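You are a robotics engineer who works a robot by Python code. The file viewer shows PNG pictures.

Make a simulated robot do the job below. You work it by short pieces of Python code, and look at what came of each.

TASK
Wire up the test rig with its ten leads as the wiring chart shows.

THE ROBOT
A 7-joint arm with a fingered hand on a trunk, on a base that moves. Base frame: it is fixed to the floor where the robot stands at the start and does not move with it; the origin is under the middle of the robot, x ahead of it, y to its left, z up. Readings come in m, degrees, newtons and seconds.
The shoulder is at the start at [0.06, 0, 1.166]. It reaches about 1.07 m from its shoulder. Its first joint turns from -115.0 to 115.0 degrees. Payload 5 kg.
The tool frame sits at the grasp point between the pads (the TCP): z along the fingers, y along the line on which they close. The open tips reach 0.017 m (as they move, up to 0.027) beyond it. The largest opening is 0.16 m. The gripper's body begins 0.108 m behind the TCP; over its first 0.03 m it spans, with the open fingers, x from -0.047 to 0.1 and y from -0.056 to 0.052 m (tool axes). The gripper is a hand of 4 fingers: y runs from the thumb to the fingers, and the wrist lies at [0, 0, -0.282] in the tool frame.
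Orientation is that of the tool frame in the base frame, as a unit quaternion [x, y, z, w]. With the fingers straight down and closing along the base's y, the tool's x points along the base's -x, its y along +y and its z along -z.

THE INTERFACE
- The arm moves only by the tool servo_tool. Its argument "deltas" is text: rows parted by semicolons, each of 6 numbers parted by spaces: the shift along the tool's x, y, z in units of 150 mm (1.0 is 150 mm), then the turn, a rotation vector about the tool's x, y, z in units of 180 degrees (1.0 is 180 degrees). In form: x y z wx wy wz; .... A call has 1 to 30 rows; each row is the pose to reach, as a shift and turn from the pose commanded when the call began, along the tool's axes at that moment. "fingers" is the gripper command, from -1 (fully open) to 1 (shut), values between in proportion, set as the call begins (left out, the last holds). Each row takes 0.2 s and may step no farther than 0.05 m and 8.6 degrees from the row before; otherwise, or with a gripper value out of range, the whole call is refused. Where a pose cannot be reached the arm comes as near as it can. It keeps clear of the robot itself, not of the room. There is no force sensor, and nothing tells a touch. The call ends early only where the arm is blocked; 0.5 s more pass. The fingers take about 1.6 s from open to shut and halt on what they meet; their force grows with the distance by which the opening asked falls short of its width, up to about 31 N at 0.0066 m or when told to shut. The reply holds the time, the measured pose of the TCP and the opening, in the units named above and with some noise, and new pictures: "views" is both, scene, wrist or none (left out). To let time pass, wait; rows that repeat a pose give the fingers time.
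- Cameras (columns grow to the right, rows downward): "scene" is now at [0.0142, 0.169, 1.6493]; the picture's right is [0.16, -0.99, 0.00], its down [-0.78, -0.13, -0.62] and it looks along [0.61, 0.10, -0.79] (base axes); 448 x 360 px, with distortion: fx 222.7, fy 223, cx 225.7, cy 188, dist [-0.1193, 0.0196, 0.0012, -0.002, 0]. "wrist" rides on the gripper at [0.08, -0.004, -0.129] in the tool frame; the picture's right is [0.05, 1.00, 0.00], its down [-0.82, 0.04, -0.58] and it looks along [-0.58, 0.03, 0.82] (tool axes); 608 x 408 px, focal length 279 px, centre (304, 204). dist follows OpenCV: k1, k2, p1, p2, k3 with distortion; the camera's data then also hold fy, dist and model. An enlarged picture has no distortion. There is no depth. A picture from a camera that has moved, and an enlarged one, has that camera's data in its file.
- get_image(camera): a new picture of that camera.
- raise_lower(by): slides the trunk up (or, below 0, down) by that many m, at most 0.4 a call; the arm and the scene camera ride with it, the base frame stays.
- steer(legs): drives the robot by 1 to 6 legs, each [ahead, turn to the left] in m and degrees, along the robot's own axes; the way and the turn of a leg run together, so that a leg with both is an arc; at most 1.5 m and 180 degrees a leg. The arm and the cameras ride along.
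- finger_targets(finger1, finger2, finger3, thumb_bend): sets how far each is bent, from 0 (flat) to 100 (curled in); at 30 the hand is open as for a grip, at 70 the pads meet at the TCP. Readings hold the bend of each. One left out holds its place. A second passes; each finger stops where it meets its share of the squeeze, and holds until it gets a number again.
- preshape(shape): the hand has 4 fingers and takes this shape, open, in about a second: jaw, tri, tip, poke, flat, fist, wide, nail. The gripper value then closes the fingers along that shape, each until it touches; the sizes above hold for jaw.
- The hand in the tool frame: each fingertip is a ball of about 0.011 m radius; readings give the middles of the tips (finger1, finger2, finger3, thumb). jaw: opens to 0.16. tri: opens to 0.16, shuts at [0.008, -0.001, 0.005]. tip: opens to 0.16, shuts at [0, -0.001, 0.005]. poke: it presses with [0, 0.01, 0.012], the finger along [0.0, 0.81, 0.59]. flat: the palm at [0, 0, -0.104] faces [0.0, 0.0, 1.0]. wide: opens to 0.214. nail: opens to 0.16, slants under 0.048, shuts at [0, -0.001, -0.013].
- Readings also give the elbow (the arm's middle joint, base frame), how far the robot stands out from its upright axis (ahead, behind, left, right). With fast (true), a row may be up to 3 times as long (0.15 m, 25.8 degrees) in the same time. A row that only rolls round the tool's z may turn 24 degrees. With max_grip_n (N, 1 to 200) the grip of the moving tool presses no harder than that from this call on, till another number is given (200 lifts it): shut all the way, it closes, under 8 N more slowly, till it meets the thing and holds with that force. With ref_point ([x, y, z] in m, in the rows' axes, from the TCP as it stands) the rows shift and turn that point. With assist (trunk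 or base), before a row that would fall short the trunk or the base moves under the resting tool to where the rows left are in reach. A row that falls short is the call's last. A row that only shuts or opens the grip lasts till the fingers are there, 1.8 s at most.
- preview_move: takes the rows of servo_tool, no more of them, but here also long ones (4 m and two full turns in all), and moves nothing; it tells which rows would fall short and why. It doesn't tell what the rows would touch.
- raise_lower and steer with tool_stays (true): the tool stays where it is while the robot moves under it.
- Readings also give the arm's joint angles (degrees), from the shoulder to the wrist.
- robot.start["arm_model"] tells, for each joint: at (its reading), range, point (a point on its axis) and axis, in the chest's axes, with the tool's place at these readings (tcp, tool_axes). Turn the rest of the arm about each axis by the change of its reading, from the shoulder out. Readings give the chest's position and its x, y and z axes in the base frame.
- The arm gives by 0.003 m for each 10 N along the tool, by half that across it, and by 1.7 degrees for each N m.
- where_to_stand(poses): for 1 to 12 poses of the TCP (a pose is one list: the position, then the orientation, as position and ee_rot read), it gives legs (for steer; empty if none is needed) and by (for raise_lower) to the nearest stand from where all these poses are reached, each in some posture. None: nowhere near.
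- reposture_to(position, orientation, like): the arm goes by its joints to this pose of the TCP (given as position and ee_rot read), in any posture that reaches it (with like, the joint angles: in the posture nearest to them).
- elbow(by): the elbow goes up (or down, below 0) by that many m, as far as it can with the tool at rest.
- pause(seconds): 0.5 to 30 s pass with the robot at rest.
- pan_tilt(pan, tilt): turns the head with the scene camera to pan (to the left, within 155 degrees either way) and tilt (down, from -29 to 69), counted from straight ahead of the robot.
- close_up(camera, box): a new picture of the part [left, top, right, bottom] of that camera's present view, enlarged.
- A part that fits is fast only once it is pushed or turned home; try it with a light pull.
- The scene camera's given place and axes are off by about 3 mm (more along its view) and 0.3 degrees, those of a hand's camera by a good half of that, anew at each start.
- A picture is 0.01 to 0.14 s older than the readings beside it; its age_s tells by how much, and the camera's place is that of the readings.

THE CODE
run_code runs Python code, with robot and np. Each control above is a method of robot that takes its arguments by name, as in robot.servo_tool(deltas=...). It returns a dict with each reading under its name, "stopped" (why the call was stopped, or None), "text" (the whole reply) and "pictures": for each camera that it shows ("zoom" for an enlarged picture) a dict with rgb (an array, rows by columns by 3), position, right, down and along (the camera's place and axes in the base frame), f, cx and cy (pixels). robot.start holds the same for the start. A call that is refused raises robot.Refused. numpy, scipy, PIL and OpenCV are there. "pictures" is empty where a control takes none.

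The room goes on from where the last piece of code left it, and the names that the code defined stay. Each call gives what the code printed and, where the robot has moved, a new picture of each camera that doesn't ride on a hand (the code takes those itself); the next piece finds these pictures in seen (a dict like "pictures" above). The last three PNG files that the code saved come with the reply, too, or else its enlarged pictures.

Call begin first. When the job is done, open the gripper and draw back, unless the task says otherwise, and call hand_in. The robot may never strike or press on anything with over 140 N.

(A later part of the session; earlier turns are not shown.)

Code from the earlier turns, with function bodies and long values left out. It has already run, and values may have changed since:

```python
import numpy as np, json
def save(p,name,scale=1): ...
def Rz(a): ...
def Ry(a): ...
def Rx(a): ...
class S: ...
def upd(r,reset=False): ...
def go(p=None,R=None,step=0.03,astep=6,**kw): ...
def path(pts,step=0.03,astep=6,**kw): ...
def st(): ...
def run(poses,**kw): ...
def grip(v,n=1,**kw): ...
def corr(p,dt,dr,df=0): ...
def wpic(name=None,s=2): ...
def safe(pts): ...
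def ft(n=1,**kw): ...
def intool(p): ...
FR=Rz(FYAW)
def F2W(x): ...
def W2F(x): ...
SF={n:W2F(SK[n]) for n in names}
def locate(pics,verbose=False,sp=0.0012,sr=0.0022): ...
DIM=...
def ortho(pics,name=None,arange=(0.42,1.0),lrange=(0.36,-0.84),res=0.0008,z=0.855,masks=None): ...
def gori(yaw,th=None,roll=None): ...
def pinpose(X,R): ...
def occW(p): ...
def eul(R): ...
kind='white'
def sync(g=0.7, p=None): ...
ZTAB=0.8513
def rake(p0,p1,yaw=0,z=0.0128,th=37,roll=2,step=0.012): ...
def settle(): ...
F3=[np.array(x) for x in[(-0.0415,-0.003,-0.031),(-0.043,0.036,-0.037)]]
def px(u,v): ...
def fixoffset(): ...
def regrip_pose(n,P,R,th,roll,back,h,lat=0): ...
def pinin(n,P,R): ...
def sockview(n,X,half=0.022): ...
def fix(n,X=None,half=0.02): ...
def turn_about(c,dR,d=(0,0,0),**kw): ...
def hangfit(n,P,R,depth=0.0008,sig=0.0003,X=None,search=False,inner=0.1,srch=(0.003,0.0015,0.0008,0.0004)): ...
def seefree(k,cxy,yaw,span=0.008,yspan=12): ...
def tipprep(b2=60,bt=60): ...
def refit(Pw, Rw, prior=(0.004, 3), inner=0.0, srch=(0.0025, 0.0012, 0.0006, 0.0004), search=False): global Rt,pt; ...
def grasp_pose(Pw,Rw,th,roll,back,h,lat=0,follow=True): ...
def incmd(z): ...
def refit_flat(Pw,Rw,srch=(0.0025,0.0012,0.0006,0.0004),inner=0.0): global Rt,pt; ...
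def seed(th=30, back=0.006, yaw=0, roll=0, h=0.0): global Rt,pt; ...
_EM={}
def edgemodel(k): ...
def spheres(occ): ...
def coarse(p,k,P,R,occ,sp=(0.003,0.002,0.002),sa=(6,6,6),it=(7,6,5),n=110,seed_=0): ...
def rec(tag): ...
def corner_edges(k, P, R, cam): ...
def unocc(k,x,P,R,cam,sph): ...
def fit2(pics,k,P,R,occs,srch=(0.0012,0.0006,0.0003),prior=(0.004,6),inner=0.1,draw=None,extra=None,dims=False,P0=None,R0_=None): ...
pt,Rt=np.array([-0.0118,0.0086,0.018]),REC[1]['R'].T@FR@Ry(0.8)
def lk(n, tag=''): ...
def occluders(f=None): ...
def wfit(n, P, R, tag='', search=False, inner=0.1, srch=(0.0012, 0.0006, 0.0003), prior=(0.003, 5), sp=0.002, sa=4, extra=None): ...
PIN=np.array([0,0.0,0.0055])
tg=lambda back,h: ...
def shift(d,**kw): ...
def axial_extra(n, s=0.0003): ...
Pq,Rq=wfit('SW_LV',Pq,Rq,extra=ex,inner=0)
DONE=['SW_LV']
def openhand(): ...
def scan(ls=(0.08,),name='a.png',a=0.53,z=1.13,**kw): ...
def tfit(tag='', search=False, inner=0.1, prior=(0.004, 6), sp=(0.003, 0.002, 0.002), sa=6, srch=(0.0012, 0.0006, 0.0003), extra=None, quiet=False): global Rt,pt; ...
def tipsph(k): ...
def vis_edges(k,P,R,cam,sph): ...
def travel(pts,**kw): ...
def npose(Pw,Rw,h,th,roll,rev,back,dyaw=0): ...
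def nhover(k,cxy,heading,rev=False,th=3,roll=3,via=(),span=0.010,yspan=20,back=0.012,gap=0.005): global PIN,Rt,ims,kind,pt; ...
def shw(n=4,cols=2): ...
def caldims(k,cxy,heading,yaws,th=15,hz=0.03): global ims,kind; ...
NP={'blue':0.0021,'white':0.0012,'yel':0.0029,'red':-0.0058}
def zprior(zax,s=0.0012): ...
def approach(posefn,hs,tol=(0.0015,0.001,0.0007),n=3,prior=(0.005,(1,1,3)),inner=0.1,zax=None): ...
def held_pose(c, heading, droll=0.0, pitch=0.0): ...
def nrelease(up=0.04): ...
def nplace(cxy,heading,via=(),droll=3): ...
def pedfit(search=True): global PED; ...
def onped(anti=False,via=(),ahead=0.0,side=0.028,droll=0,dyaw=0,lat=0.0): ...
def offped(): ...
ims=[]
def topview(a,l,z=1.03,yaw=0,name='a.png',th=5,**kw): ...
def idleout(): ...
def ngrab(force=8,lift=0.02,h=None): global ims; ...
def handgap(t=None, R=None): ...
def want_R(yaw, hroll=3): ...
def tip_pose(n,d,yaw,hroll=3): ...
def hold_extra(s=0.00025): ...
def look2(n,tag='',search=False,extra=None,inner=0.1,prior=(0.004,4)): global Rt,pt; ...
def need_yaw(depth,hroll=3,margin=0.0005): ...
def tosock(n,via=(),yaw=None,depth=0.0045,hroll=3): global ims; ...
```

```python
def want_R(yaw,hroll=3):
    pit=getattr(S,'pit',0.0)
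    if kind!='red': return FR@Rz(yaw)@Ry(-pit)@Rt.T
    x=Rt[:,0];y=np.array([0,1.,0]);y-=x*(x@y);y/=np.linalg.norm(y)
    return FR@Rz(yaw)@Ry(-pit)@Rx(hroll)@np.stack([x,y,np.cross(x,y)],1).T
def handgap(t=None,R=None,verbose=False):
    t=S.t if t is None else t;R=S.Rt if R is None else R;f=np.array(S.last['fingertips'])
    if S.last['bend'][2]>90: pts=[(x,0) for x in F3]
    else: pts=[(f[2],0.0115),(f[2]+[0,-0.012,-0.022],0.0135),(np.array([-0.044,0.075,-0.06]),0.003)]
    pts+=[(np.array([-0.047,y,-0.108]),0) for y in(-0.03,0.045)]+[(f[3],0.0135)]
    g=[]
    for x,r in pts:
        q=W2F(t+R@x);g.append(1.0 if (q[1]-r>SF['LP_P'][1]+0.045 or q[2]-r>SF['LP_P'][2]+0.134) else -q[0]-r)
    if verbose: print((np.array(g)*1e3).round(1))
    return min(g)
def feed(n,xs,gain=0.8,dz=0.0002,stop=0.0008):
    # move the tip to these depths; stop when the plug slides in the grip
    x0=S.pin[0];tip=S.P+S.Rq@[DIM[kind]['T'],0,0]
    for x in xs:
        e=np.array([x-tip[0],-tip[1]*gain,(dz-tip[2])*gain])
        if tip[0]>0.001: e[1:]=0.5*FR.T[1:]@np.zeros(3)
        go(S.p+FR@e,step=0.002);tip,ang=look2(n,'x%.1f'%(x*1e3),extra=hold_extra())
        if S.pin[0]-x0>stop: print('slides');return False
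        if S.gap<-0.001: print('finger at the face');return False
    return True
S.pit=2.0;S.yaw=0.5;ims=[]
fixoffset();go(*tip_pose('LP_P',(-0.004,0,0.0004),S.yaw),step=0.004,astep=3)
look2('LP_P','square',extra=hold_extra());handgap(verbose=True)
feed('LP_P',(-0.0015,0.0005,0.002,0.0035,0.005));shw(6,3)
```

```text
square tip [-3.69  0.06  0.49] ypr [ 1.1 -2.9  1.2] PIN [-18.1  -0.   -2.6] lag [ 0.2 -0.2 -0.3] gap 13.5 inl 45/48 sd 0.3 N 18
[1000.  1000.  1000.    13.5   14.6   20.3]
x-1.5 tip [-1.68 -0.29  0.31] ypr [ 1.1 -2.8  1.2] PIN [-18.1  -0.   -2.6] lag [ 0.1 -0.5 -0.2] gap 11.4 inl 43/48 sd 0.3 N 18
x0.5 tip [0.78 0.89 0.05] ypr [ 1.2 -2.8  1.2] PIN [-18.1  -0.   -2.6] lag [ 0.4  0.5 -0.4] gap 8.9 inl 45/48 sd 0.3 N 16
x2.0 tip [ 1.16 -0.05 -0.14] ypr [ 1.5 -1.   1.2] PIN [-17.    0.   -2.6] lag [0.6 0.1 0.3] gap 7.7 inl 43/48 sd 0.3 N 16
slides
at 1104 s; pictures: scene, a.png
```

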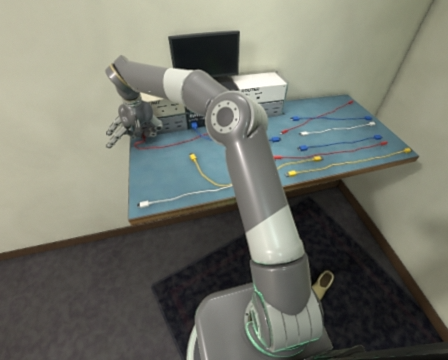

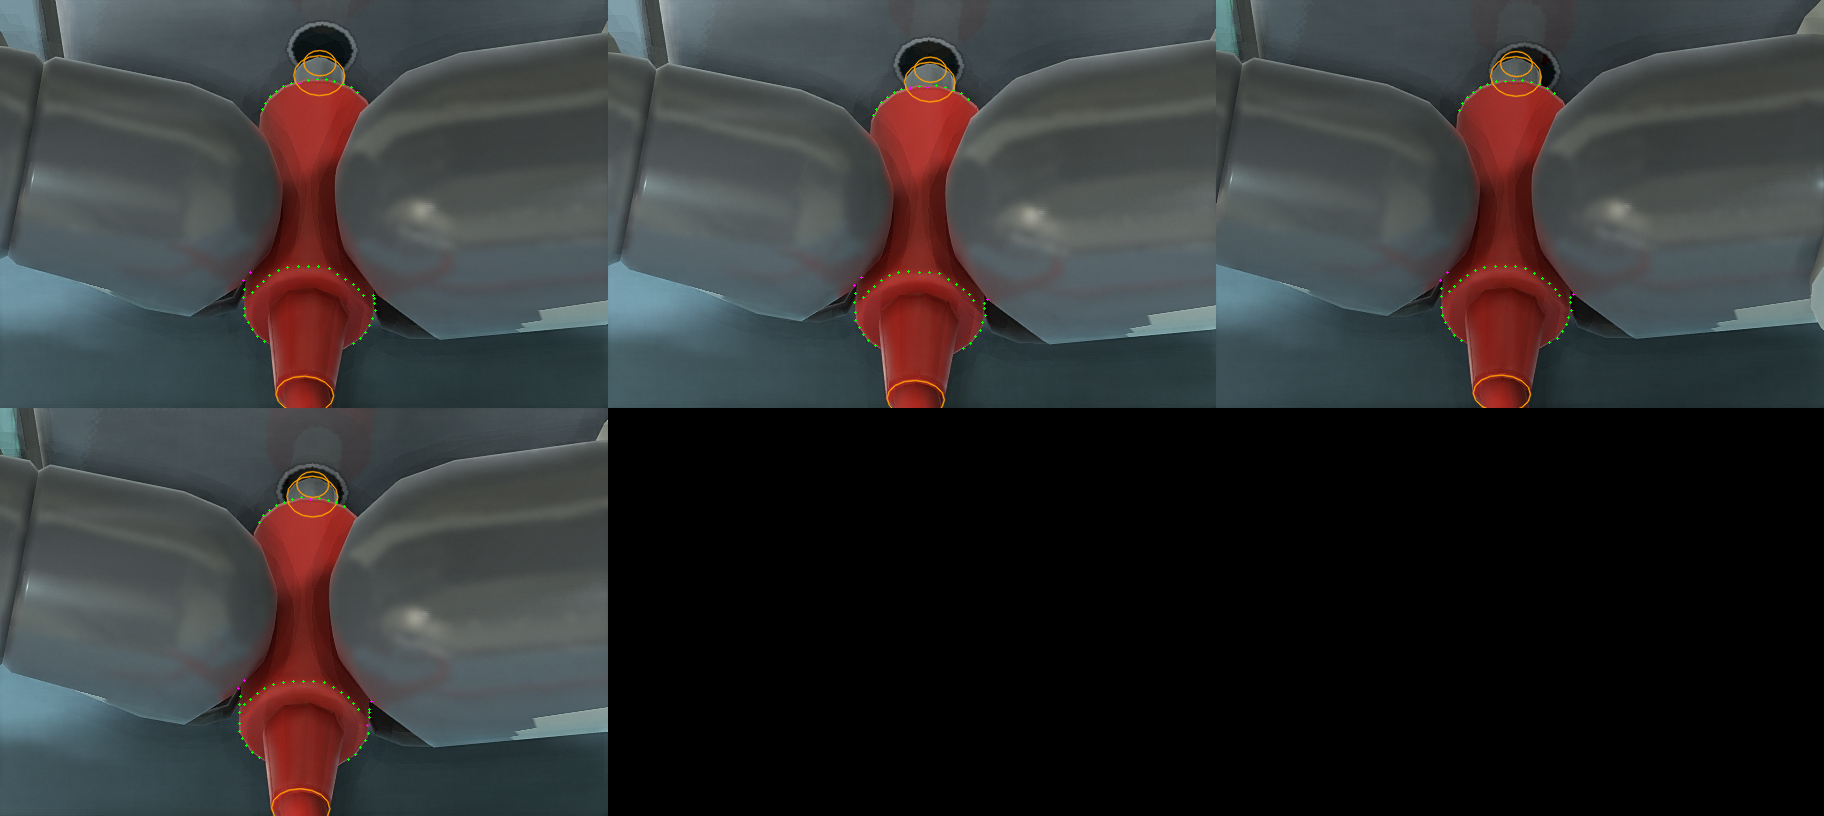

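```python
ims=[]
go(S.p+FR@np.array([-0.0007,0,0]),step=0.002)
grip(1.0,2,max_grip_n=15);settle();print(S.last['fingertips'])
look2('LP_P','15N',search=True);S.h0=S.pin[2]
for k in range(3):
    go(S.p+FR@np.array([0.0012,0,0]),step=0.002);tip,ang=look2('LP_P','p%d'%k,search=True);print(S.last['fingertips'][1::2])
    if S.info['inl']<20 or S.pin[0]>-0.013: break
shw()
```

```text
[[0.0302, 0.1012, 0.0024], [-0.0004, 0.0115, -0.0115], [-0.0296, 0.1015, 0.0022], [-0.0009, -0.0158, -0.0143]]
15N tip [ 0.46 -0.69 -2.24] ypr [1.7 0.7 1.3] PIN [-17.5   0.2  -1.4] lag [-0.  -0.5  0.1] gap 8.7 inl 42/43 sd 0.6 N 16
p0 tip [ 1.65 -0.81 -2.49] ypr [1.7 0.5 1.2] PIN [-17.6   0.2  -1.3] lag [-0.1 -0.6 -0.1] gap 7.6 inl 42/43 sd 0.6 N 16
[[-0.0004, 0.0115, -0.0115], [-0.0009, -0.0158, -0.0143]]
p1 tip [ 2.02  0.02 -0.25] ypr [ 1.3 -1.9  1.2] PIN [-17.3   0.3  -1.5] lag [-0.6  0.5  0.7] gap 6.9 inl 42/45 sd 0.7 N 14
[[-0.0004, 0.0115, -0.0115], [-0.0009, -0.0158, -0.0143]]
p2 tip [ 2.83  0.02 -0.27] ypr [ 1.3 -2.   1.2] PIN [-17.4   0.3  -1.4] lag [-1.1  0.5  0.8] gap 6.2 inl 44/45 sd 0.7 N 14
[[-0.0004, 0.0115, -0.0115], [-0.0009, -0.0158, -0.0143]]
at 1109 s; pictures: scene, a.png
```

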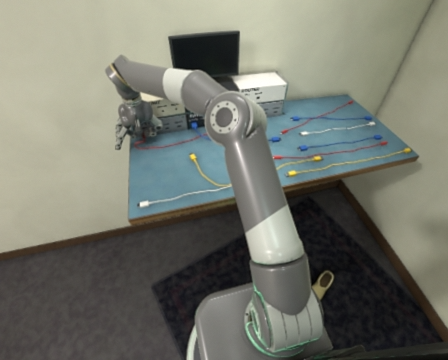

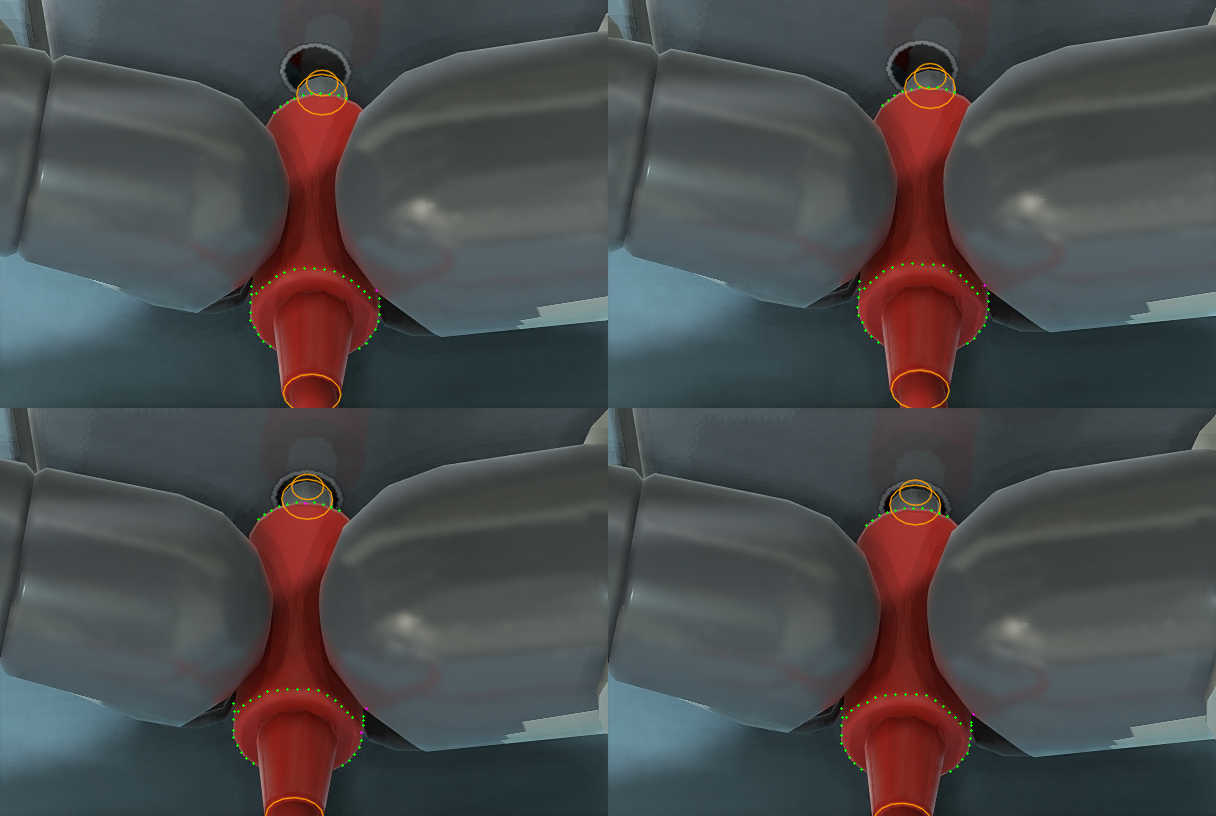

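```python
ims=[]
for k in range(7):
    go(S.p+FR@np.array([0.0013,0,0]),step=0.002);tip,ang=look2('LP_P','p%d'%k,search=False,extra=hold_extra(0.0004));print(S.last['fingertips'][1::2])
    if S.info['inl']<25 or S.pin[0]>-0.0155 or S.gap<-0.001: break
shw(6,3)
```

```text
p0 tip [ 3.68  0.03 -0.28] ypr [ 1.3 -1.8  1.2] PIN [-17.4   0.3  -1.4] lag [-1.5  0.5  0.9] gap 5.4 inl 43/45 sd 0.4 N 14
[[-0.0004, 0.0115, -0.0115], [-0.0009, -0.0158, -0.0143]]
p1 tip [ 4.28  0.07 -0.29] ypr [ 1.4 -1.5  1.3] PIN [-17.4   0.2  -1.4] lag [-2.3  0.5  1.1] gap 4.8 inl 43/44 sd 0.4 N 14
[[-0.0004, 0.0115, -0.0115], [-0.0009, -0.0158, -0.0143]]
p2 tip [ 4.81  0.06 -0.32] ypr [ 1.3 -0.7  1.3] PIN [-17.    0.2  -1.3] lag [-2.7  0.5  1.5] gap 3.9 inl 44/46 sd 0.4 N 14
[[-0.0004, 0.0115, -0.0115], [-0.0009, -0.0158, -0.0143]]
p3 tip [ 7.26 -1.82 -0.66] ypr [-1.9 -1.   1.3] PIN [-16.1   0.8  -1.3] lag [-0.6  0.6  1. ] gap 0.4 inl 25/34 sd 0.4 N 14
[[-0.0004, 0.0115, -0.0115], [-0.0004, -0.0152, -0.014]]
p4 tip [ 5.   -0.01 -0.23] ypr [ 1.1 -2.2  1.3] PIN [-13.8   0.4  -1.1] lag [-1.8  0.7  1.1] gap 0.1 inl 47/47 sd 0.3 N 14
[[-0.0004, 0.0115, -0.0115], [-0.0004, -0.0152, -0.014]]
at 1114 s; pictures: scene, a.png
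```

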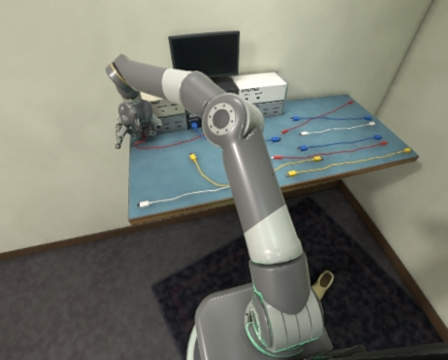

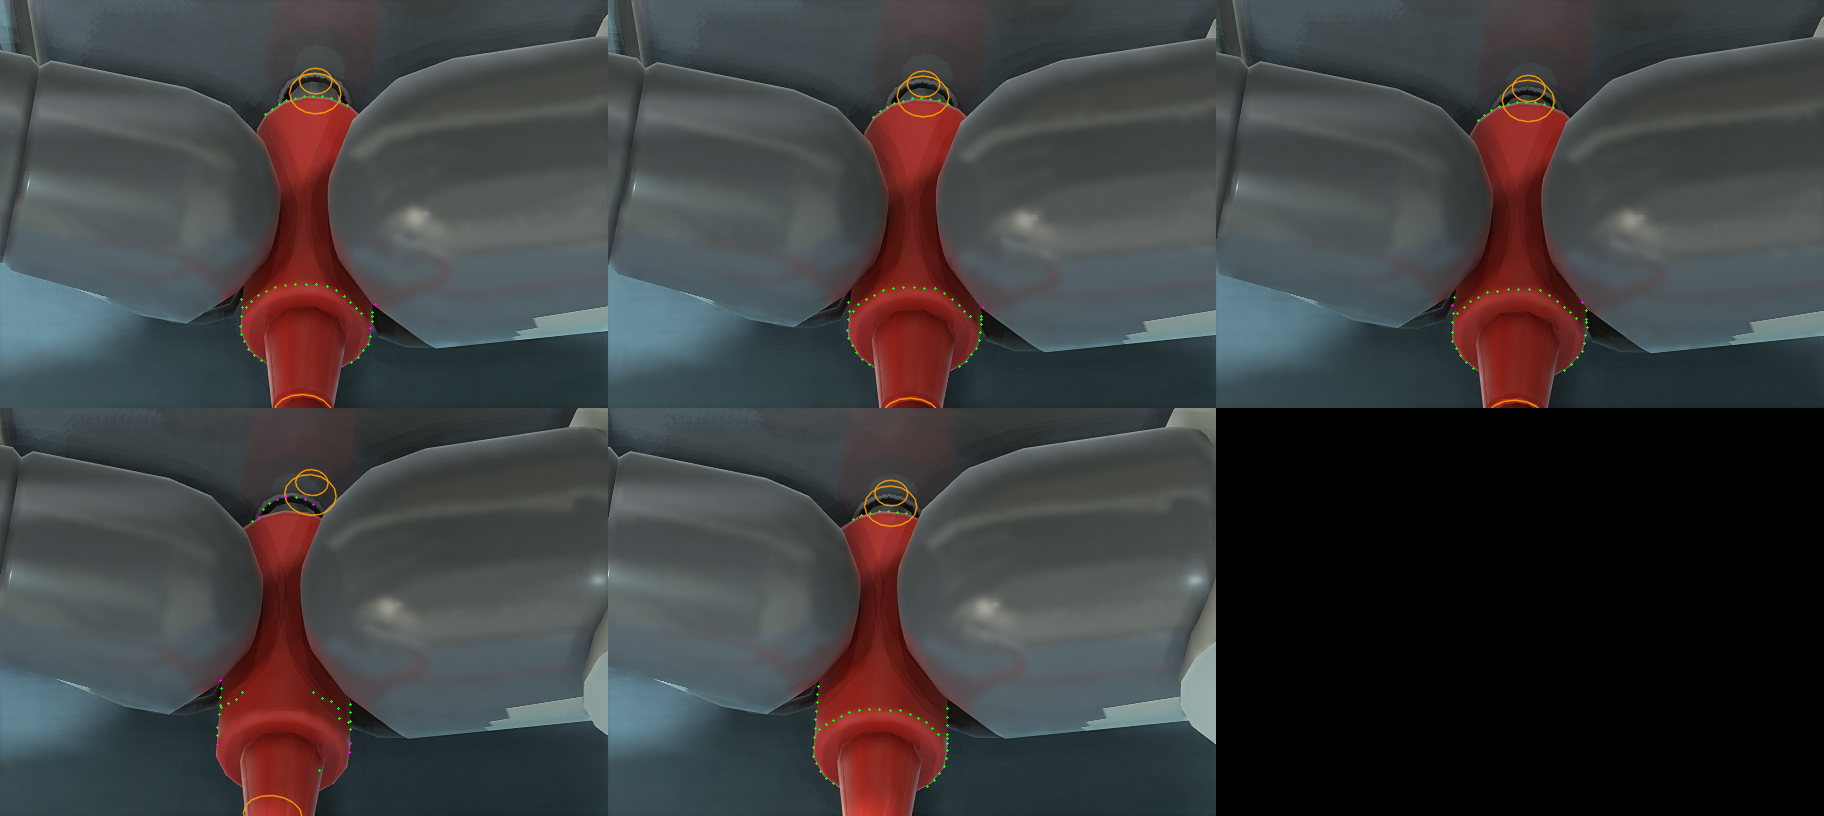

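```python
def push_pose(n,P,R,back,h=0.0,th=30,roll=3,yaw=2.0,lat=0.0):
    # PIN behind the middle of the plug's rear face; the hand's attitude is fixed to the rig
    X=F2W(SF[n]+P+R@[-DIM[kind]['L'],0,0]+[-back,lat,h])
    return pinpose(X,FR@gori(yaw,th,roll))
def letgo(n,th=30):
    global Pq,Rq
    go(S.p+FR@np.array([min(S.lag[0]+0.0003,0),S.lag[1]*0.7,S.lag[2]*0.7]),step=0.002)
    grip(1-(DIM[kind]['W']+0.003)/0.08,2,max_grip_n=200)
    Pq,Rq=wfit(n,S.P,S.Rq,'let go',search=True,extra=axial_extra(n,0.0002),sa=(2,6,6),prior=(0.003,8));fixoffset()
ims=[]
PIN=np.array([0,-0.001,-0.001])
letgo('LP_P')
go(*push_pose('LP_P',Pq,Rq,0.008,0.003),step=0.004,astep=3)
Pq,Rq=wfit('LP_P',Pq,Rq,'behind',extra=axial_extra('LP_P',0.0002));fixoffset()
go(*push_pose('LP_P',Pq,Rq,0.007,-0.001),step=0.003,astep=3)
grip(0.985,2,max_grip_n=20);settle();print(S.last['gripper_width'],S.last['fingertips'])
Pq,Rq=wfit('LP_P',Pq,Rq,'shut',extra=axial_extra('LP_P',0.0002))
shw()
```

```text
let go tip [ 5.05 -0.04 -0.16] ypr [ 1.6 -2.6  1.2] PIN [-13.7   0.3  -1.2] lag [-0.2  0.1  0.2] f3 -14.0 inl 94/95 sd 0.3 N 14
behind tip [ 4.98  0.02 -0.07] ypr [ 1.5 -2.5  1.2] PIN [-34.4  -0.3   3.6] lag [ 0.6 -0.5  0.5] f3 18.2 inl 88/94 sd 0.3 N 19
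0.0 [[0.0291, 0.104, -0.0004], [0.0001, 0.0078, -0.0098], [-0.0302, 0.1049, -0.0006], [-0.0002, -0.0128, -0.013]]
shut tip [4.48 0.04 0.11] ypr [ 1.2 -3.3  1.3] PIN [-34.9   0.7  -0.4] lag [-1.2  0.8 -0.2] f3 19.1 inl 15/15 sd 1.6 N 18
at 1121 s; pictures: scene, a.png
```

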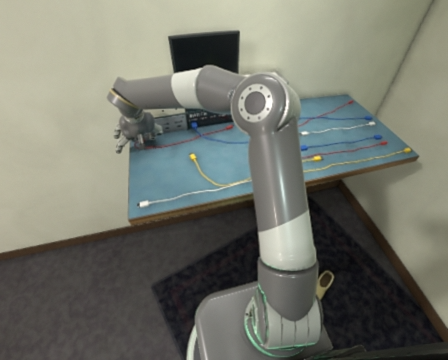

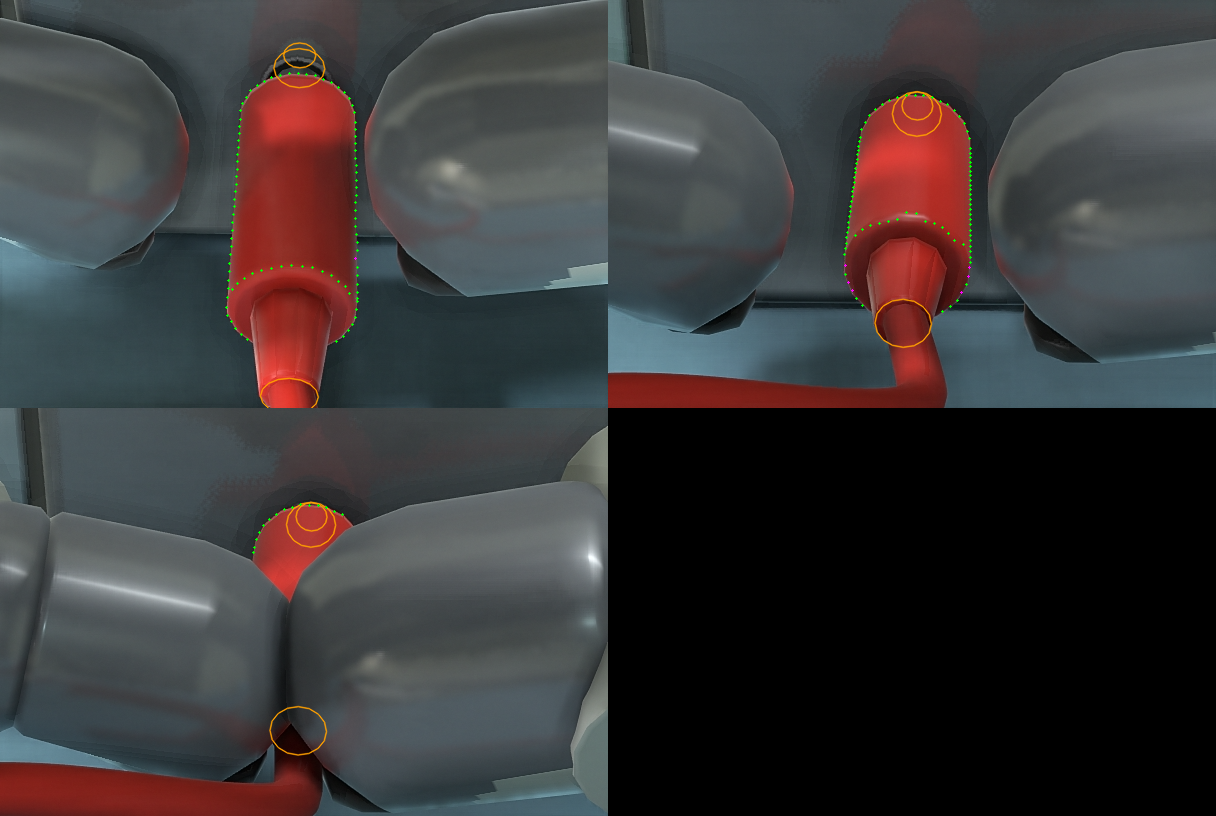

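```python
ims=[]
idleout()
def handfix(n,tag=''):
    N=fix(n,F2W(SF[n]+[-0.018,0,0.002]));q=W2F(S.t+S.Rt@PIN)-SF[n];S.lag=FR.T@(S.t+S.Rt@PIN-S.p-S.R@PIN);S.gap=handgap();ims.append(S.z['rgb'])
    print(tag,'PIN',(q*1e3).round(1),'lag',(S.lag*1e3).round(1),'gap %.1f'%(S.gap*1e3),S.last['fingertips'][1::2]);return q
q=handfix('LP_P','start')
for k in range(8):
    shift([0.002,-q[1]*0.4,-q[2]*0.4]);q=handfix('LP_P','p%d'%k)
    if S.lag[0]<-0.0055 or q[0]>-DIM[kind]['L']-0.001: break
shw(6,3)
```

```text
start PIN [-40.2  -0.2  -2.8] lag [-1.2  0.7 -0.1] gap 32.1 [[0.0001, 0.0078, -0.0098], [-0.0002, -0.0128, -0.013]]
p0 PIN [-39.9   0.6  -1.9] lag [-2.9  1.5 -0.4] gap 31.8 [[0.0001, 0.0078, -0.0098], [-0.0002, -0.0128, -0.013]]
p1 PIN [-38.1   1.   -1.8] lag [-3.1  2.1 -1. ] gap 30.5 [[0.0001, 0.006, -0.0111], [0.0003, -0.0118, -0.0131]]
p2 PIN [-37.1   0.7  -0.1] lag [-4.1  2.2 -0.1] gap 29.6 [[0.0001, 0.006, -0.0111], [0.0003, -0.0118, -0.0131]]
p3 PIN [-34.    0.5  -0.3] lag [-3.   2.3 -0.3] gap 26.5 [[0.0001, 0.006, -0.0111], [0.0003, -0.0118, -0.0131]]
p4 PIN [-32.8  -0.1   0.5] lag [-3.8  1.9  0.4] gap 25.2 [[0.0001, 0.006, -0.0111], [0.0003, -0.0118, -0.0131]]
p5 PIN [-32.3   0.5   0.9] lag [-5.4  2.4  1. ] gap 25.3 [[0.0001, 0.006, -0.0111], [0.0002, -0.0127, -0.0143]]
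p6 PIN [-32.3   0.3   0.8] lag [-7.3  2.4  1.3] gap 25.2 [[-0.0003, 0.0064, -0.0119], [0.0002, -0.0127, -0.0143]]
at 1132 s; pictures: scene, a.png
```

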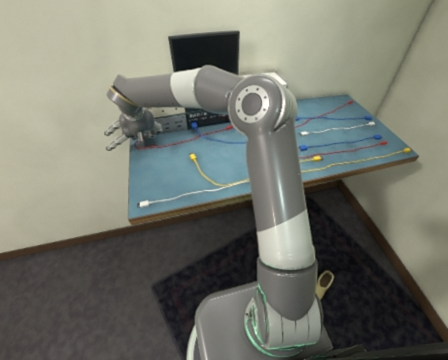

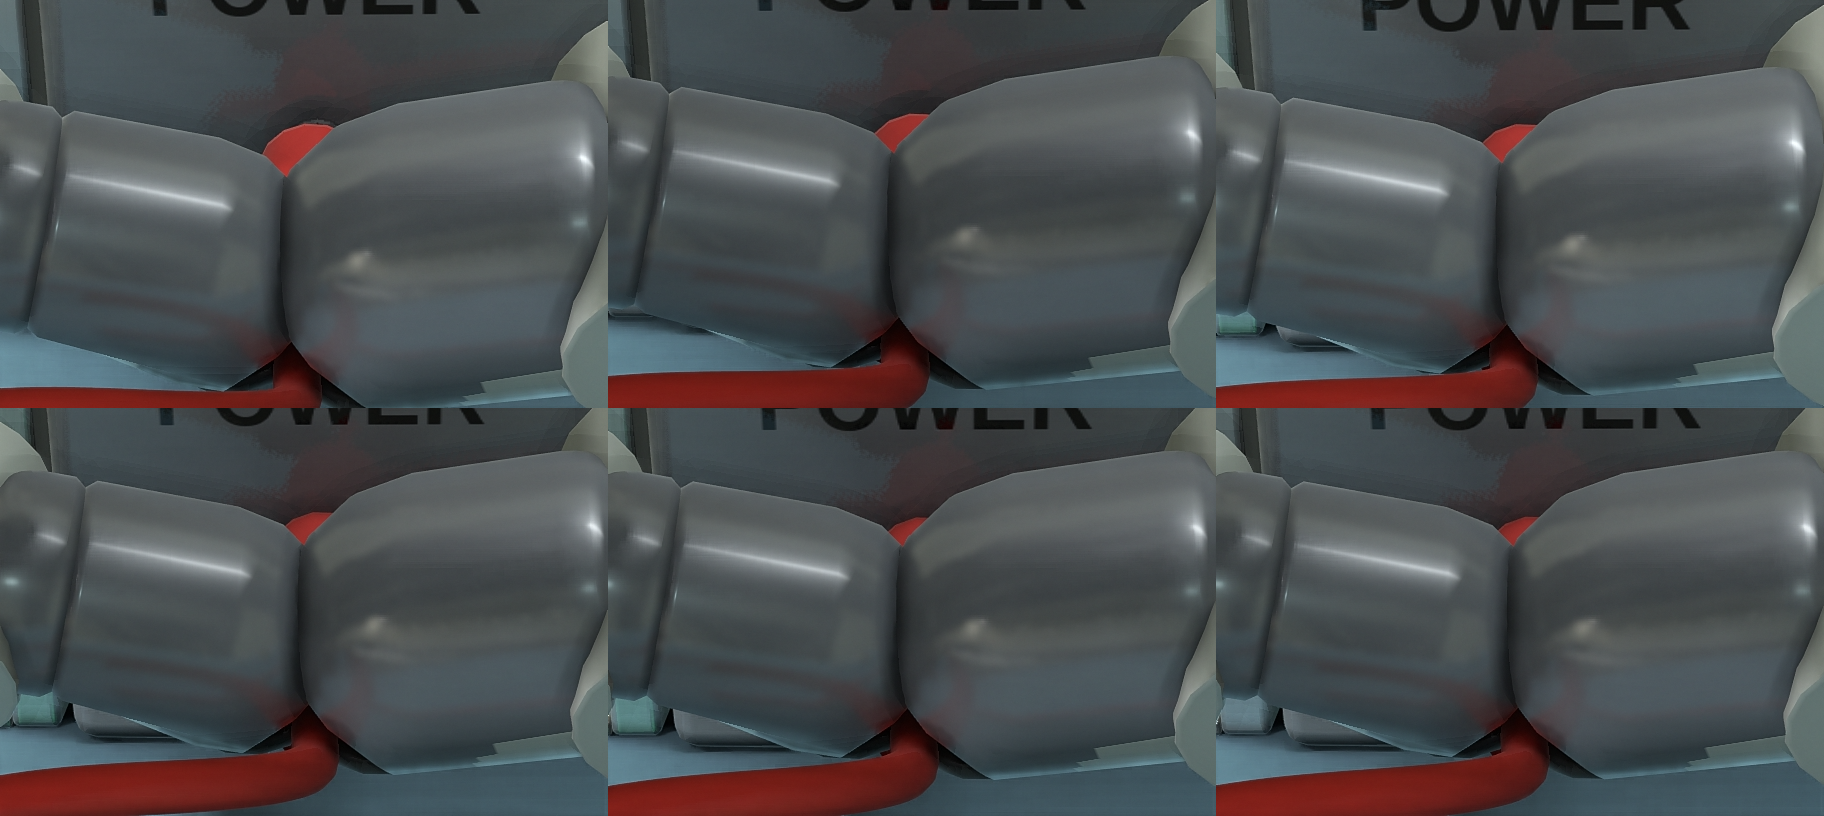

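```python
def unpush():
    shift([S.lag[0]+0.0008,S.lag[1]*0.7,S.lag[2]*0.7])
    grip(0.80,2,max_grip_n=200)
    go(S.p+FR@np.array([-0.008,0,0.018]),step=0.006)
def verify(n,side=40,dims=False):
    global ims
    Xc=F2W(SF[n]+[-0.012,0,0]);ims=[];views=[sockview(n,Xc)]
    if side:
        d=Rz(side)@np.array([-0.075,0,0.0]);pts=[(Xc+[-0.06,0,0.05],gori(side*0.2,28,3)),(Xc+d+[0,0,0.05],gori(side,28,0))]
        if safe(pts): path(pts,fingers=0.55);views.append(sockview(n,Xc))
    dr=[];Pw,Rw,info=fit2(views,kind,F2W(SF[n]+[-0.0008,0,0]),FR,[occW(v) for v in views],srch=(0.002,0.0012,0.0006,0.0003),dims=dims,draw=dr,inner=0.05,extra=None if len(views)>1 else axial_extra(n,0.0002))
    P=W2F(Pw)-SF[n];print(n,'shoulder',(P*1e3).round(2),eul(FR.T@Rw).round(1),info);ims+=dr;S.views=views;return P
unpush();verify('LP_P',42,dims=True);shw();save(S.w,'w.png')
```

```text
locate n 20 rms 0.91 [ 0.82  0.59 -1.21] [ 0.1   0.06 -0.1 ]
locate n 31 rms 0.85 [-0.94  0.65 -0.98] [-0.06 -0.07  0.06]
LP_P shoulder [ 0.12  0.07 -0.  ] [-0.7 -0.4  0. ] {'n': 184, 'inl': 178, 'rms': 0.047, 'sd': 0.07, 'D': [26.86, 11.88, 11.88]}
at 1138 s; pictures: scene, a.png, w.png
```

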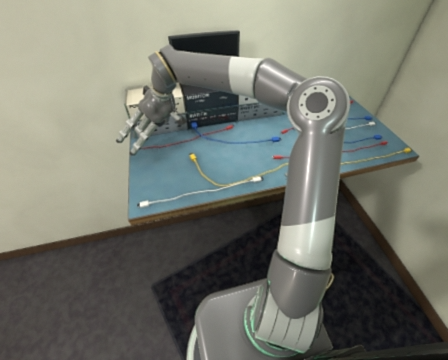

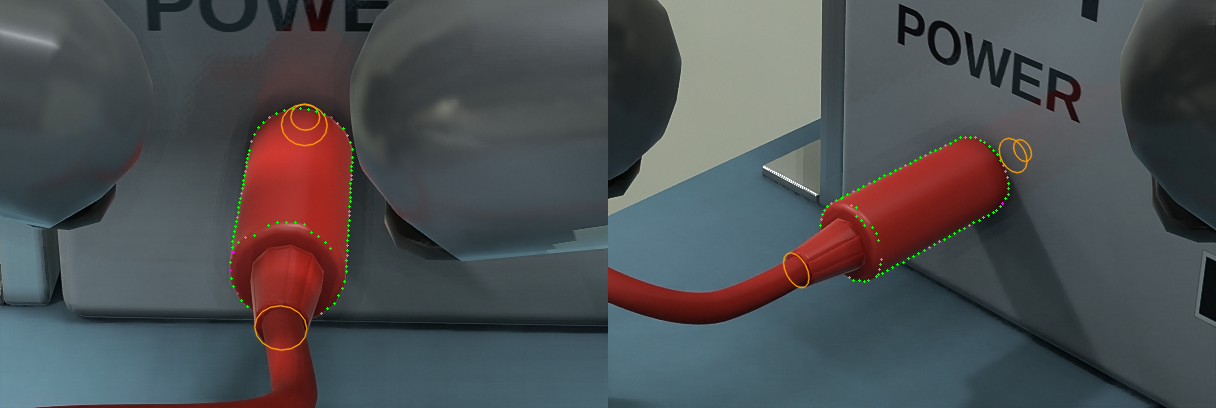

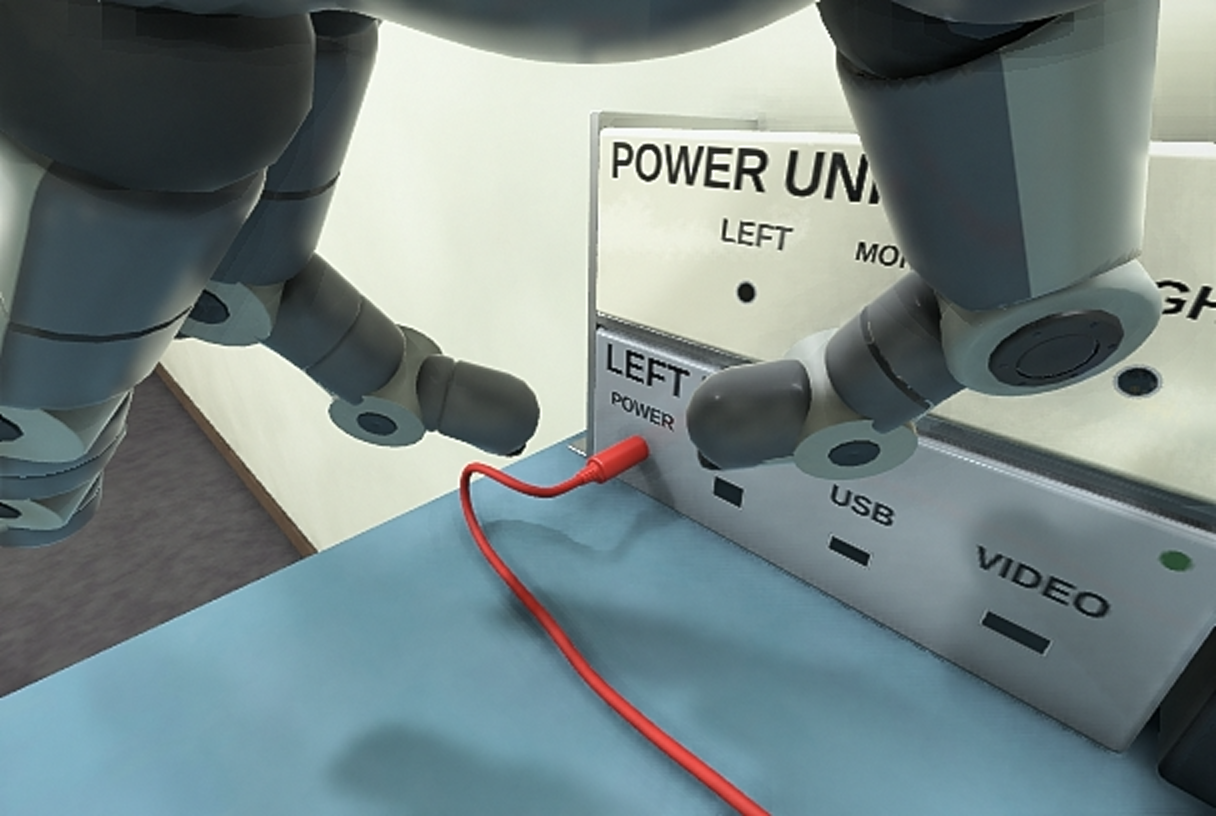

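```python
DIM['red'].update(L=0.0269,W=0.01188,H=0.01188);_EM.clear();DONE.append('LP_P')
go(S.p+[-0.05,0,0.06])
topview(0.56,0.10,1.10,arange=(0.45,0.88),lrange=(0.36,-0.4),res=0.0007);
```

```text
at 1143 s; pictures: scene, a.png
```

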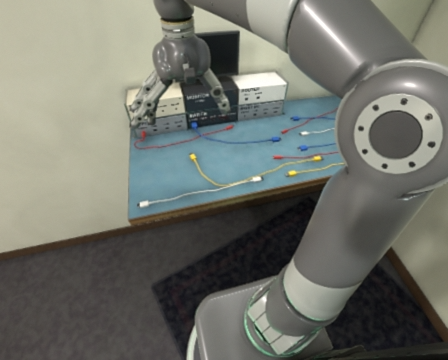

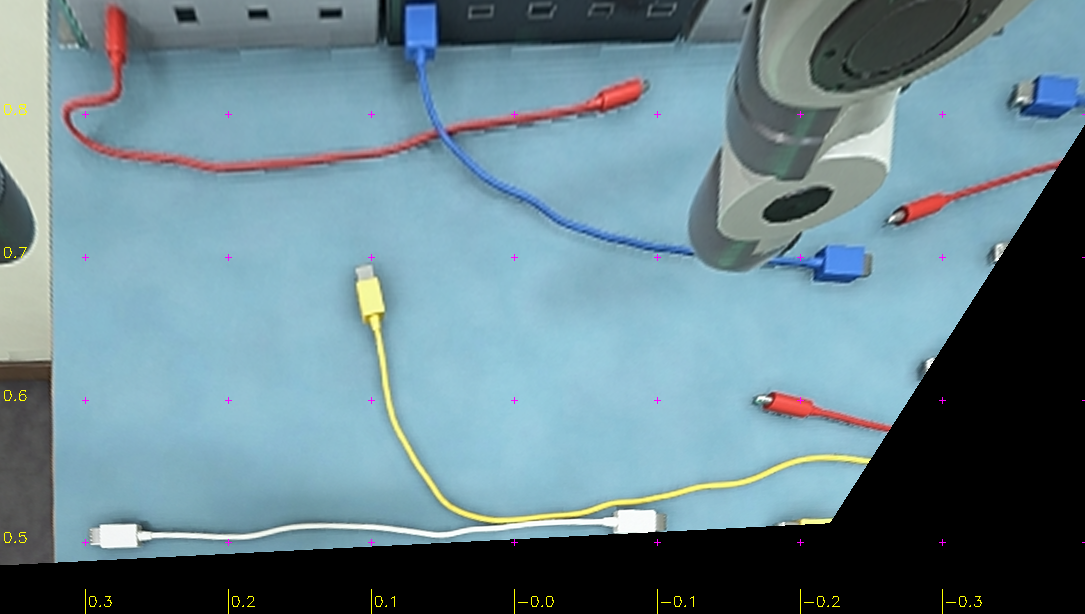

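```python
def rakeprep():
    upd(robot.preshape(shape='tip'))
    for k in range(8):
        ft(1,finger3=100,finger1=0,finger2=65,thumb_bend=0)
        b=S.last['bend']
        if b[2]>=99 and b[3]<=2 and b[1]>=63: break
    print(S.last['bend'],S.last['fingertips'])
run([(S.p,S.R)],max_grip_n=200);rakeprep()
rake((0.787,0.205),(0.60,0.255))
go(S.p+[0,0,0.05])
topview(0.56,0.10,1.10,arange=(0.45,0.88),lrange=(0.36,-0.4),res=0.0007);
```

```text
[0.0, 65.0, 100.0, 25.0] [[0.0302, 0.1255, -0.017], [0.0, 0.0211, 0.0074], [-0.03, -0.0248, -0.0513], [0.0001, -0.1176, -0.0108]]
t 1161.0 p [0.5976 0.2338 0.8683] err mm [ 1.2 -1.   0. ] rot err [ 0.19 -0.53 -0.31] w 0.2297 q [41.3, 3.9, 79.4, 126.8, -62.1, 35.6, -19.3] trunk [-0.516, 0.474]
at 1167 s; pictures: scene, a.png
```

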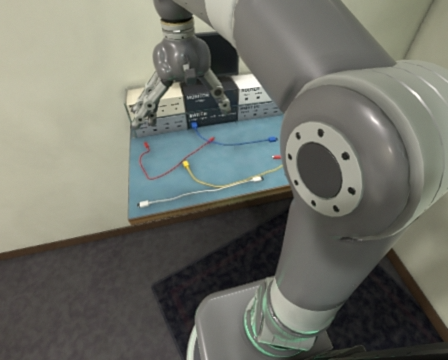

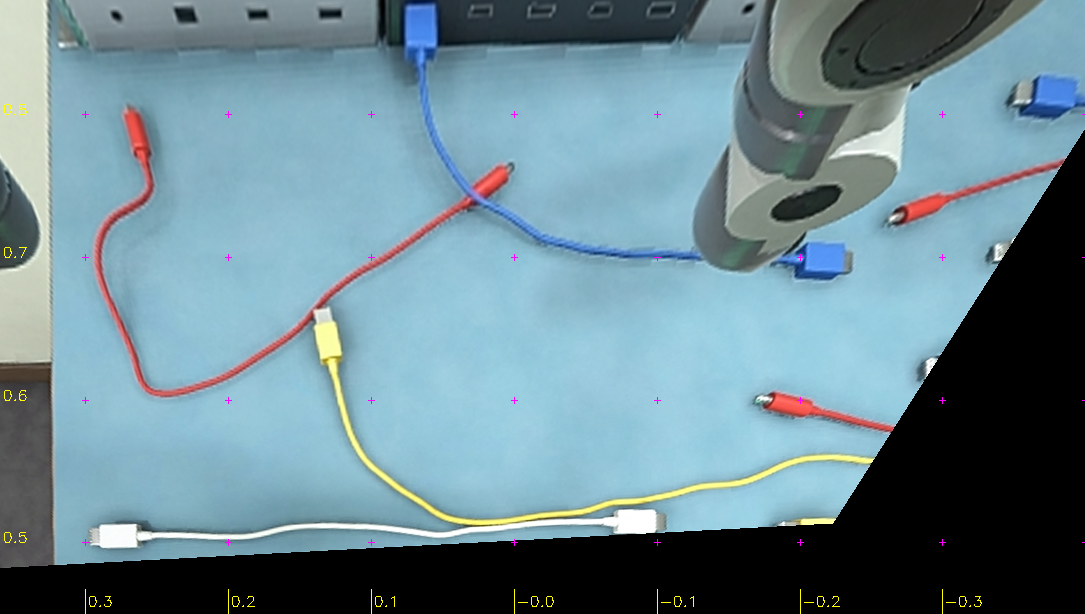

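```python
DONE.remove('LP_P')
rakeprep()
rake((0.662,0.185),(0.545,0.275))
go(S.p+[0,0,0.05])
topview(0.54,0.10,1.10,arange=(0.45,0.88),lrange=(0.36,-0.4),res=0.0007);
```

```text
[0.0, 65.0, 100.0, 29.0] [[0.0301, 0.126, -0.0174], [-0.0005, 0.0198, 0.0055], [-0.0307, -0.0256, -0.053], [0.0001, -0.1172, -0.0116]]
t 1183.5 p [0.5407 0.2503 0.8679] err mm [-0.7 -4.4 -0.4] rot err [-0.02  0.01  0.19] w 0.2305 q [17.1, -7.6, 57.7, 131.6, -45.0, 32.2, -26.1] trunk [-0.516, 0.474]
at 1191 s; pictures: scene, a.png
```

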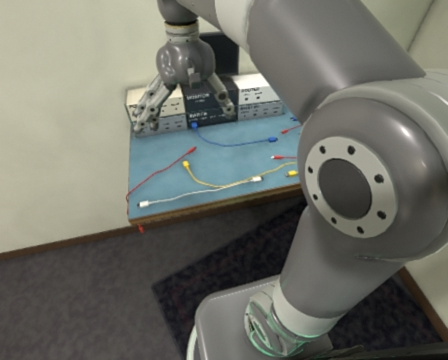

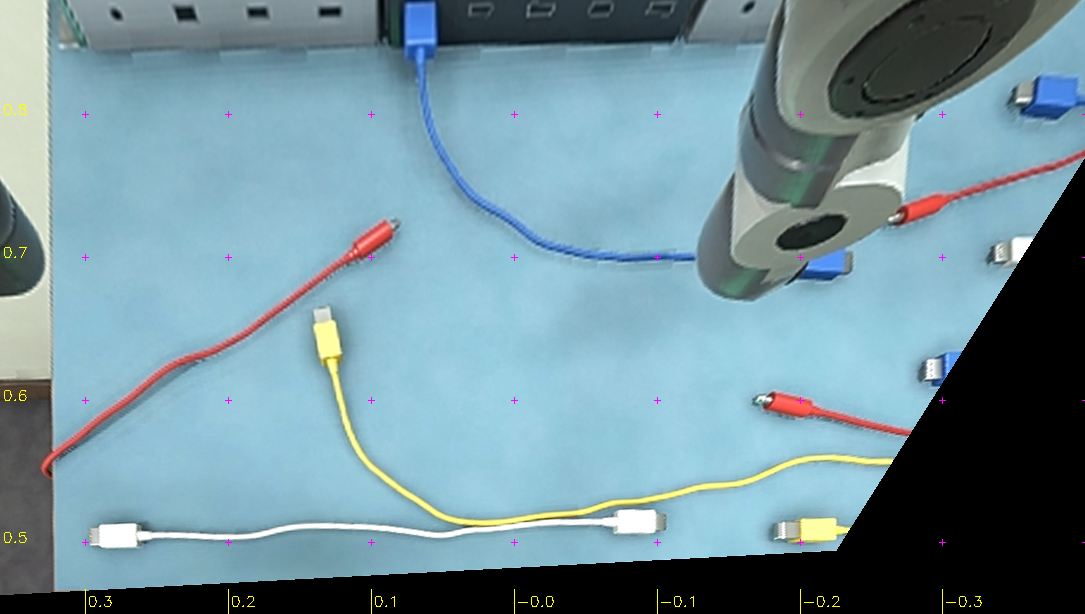

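```python
def ngrab(force=8,lift=0.02,h=None,force2=None):
    global ims
    h=NP[kind] if h is None else h
    approach(lambda P,R,h_:npose(P,R,h_,**S.np),(h+0.009,h),zax=ZTAB+DIM[kind]['H']/2);ims=ims[-1:]
    grip(1.0,2,max_grip_n=force);print('shut',S.last['gripper_width'],S.last['fingertips'][1::2])
    if force2:
        go(S.p+[0,0,0.004],step=0.004);grip(1.0,2,max_grip_n=force2);lift-=0.004
    if lift>0: go(S.p+[0,0,lift],step=0.005)
    idleout();settle();tfit('lifted',search=True);print(S.last['bend'],S.last['fingertips'][1::2])
nhover('red',(0.714,0.097),-52,th=14,roll=1.5,back=0.009)
ngrab(force=5,h=-0.0047,force2=15,lift=0.008);shw();save(S.w,'w.png')
```

```text
seen at [0.7122 0.0996 0.8567] ypr [-54.7   0.2  -0. ] PIN [-14.9  -0.   36.3] f [-18.5  19.5  47.4] th [-17.  -21.2  48.4] inl 91/94 sd 0.3
h 4.3 off [-0.2 -1.1 -0.5] read [-0.2 -0.4 -1. ] ypr [-54.6   0.2  -0. ] z 4.9 inl 93/95
h -4.7 off [-1.4 -1.7  1.2] read [-3.  -1.2  1. ] ypr [-54.5  -0.   -0. ] z 5.8 inl 93/95
h -4.7 off [ 0.3  0.  -0.4] read [-2.3 -0.4 -0.3] ypr [-54.4  -0.1  -0. ] z 4.8 inl 94/95
shut 0.0059 [[0.0001, 0.0124, -0.0118], [0.0002, -0.0158, -0.0148]]
lifted at [0.716  0.0995 0.8615] ypr [-54.6  -3.6  -0. ] PIN [-18.7  -0.3  -1.9] f [-20.6  13.3   7.6] th [-21.1 -14.7   9.4] inl 40/40 sd 0.9
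[1.0, 74.0, 2.0, 60.0] [[0.0002, 0.013, -0.0103], [0.0003, -0.0149, -0.0129]]
at 1206 s; pictures: scene, a.png, w.png
```

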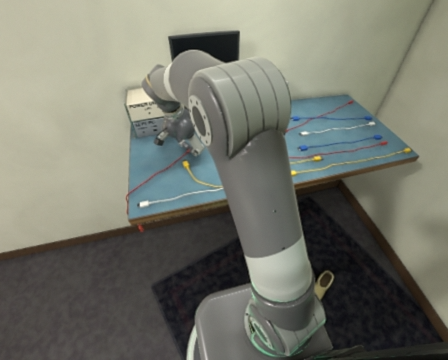

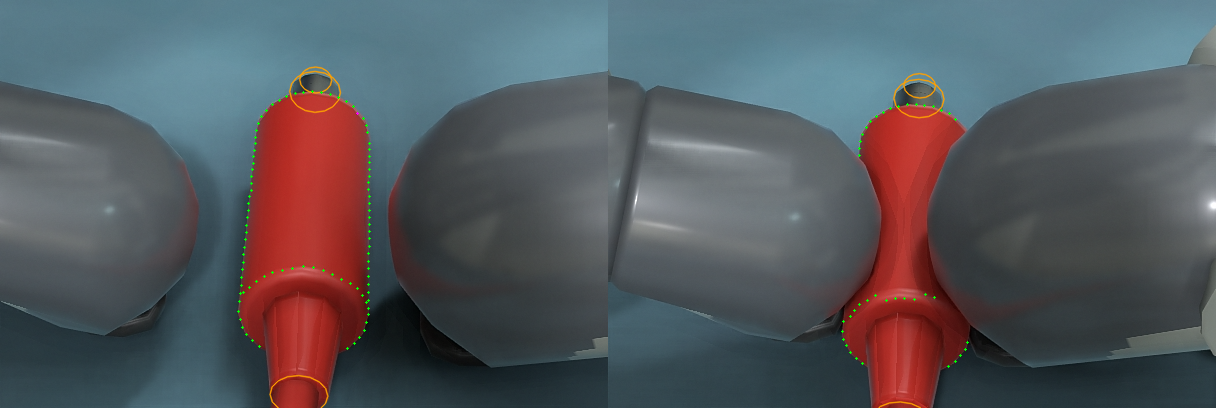

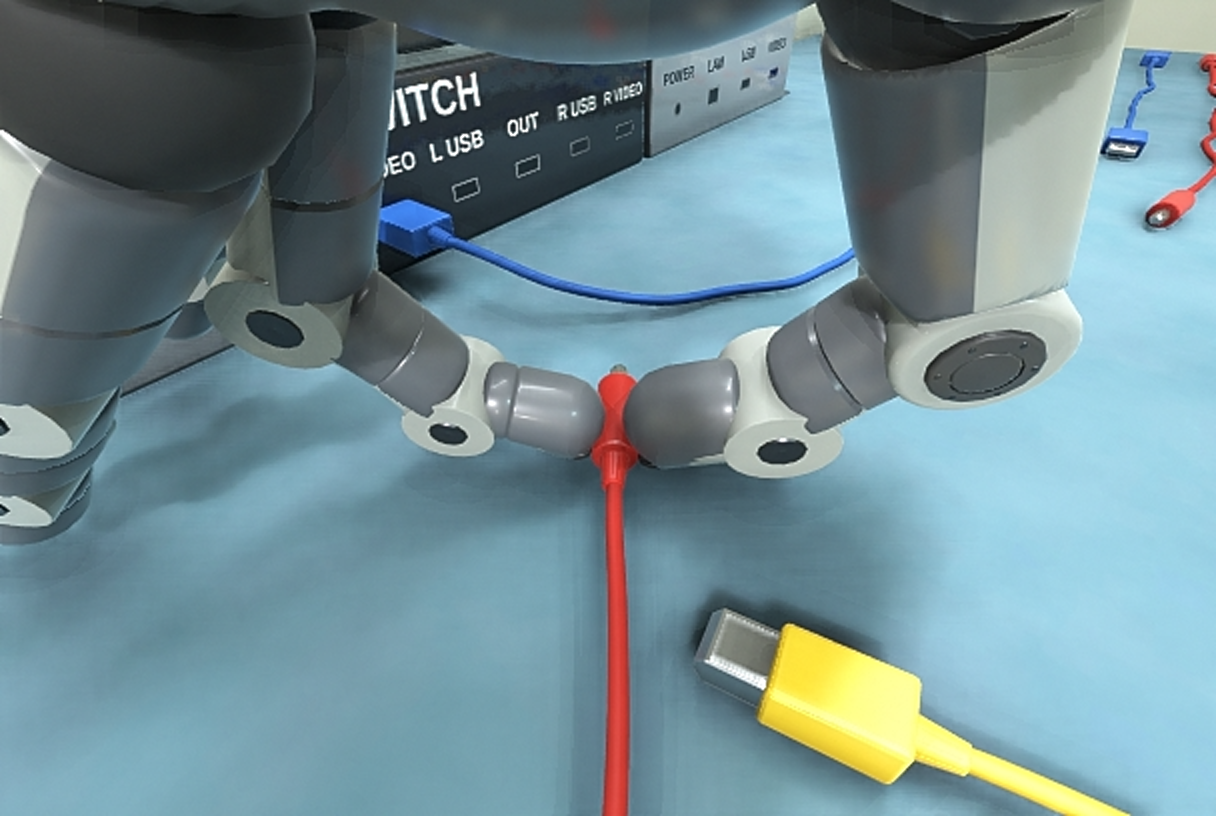

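```python
def hp_(a,l,hz,hd,pitch=0): return held_pose((a,l,ZTAB+hz),hd,0,-pitch)
ims=[]
travel([hp_(0.715,0.09,0.04,-55,3),hp_(0.70,0.03,0.16,-60,20),hp_(0.68,0.0,0.30,-55,35)],step=0.015,astep=4)
settle();tfit('up',search=True);print(S.last['fingertips'][1::2])
if S.info['inl']>25:
    travel([hp_(0.64,0.02,0.44,-45,50),hp_(0.60,0.10,0.56,-25,55)],step=0.012,astep=4);robot.pause(seconds=3);settle();tfit('high',search=True);st()
shw()
```

```text
up at [6.7990e-01 2.0000e-04 1.1513e+00] ypr [-54.9 -35.7  -0.1] PIN [-18.6  -0.3  -1.9] f [-20.3  13.3   7.6] th [-20.9 -14.7   9.4] inl 39/41 sd 1.0
[[0.0002, 0.013, -0.0103], [0.0003, -0.0149, -0.0129]]
high at [0.6005 0.0998 1.4114] ypr [-24.8 -56.4  -0.2] PIN [-19.   -0.3  -1.4] f [-20.5  13.2   8.1] th [-21.1 -14.7   9.9] inl 43/43 sd 0.8
t 1220.5 p [0.5985 0.1006 1.4081] err mm [-1.3 -0.1  2.5] rot err [-0.18  0.19 -0.17] w 0.1294 q [-37.2, -6.8, 1.7, 67.8, -84.1, 97.6, -66.9] trunk [-0.516, 0.474]
at 1221 s; pictures: scene, a.png
```

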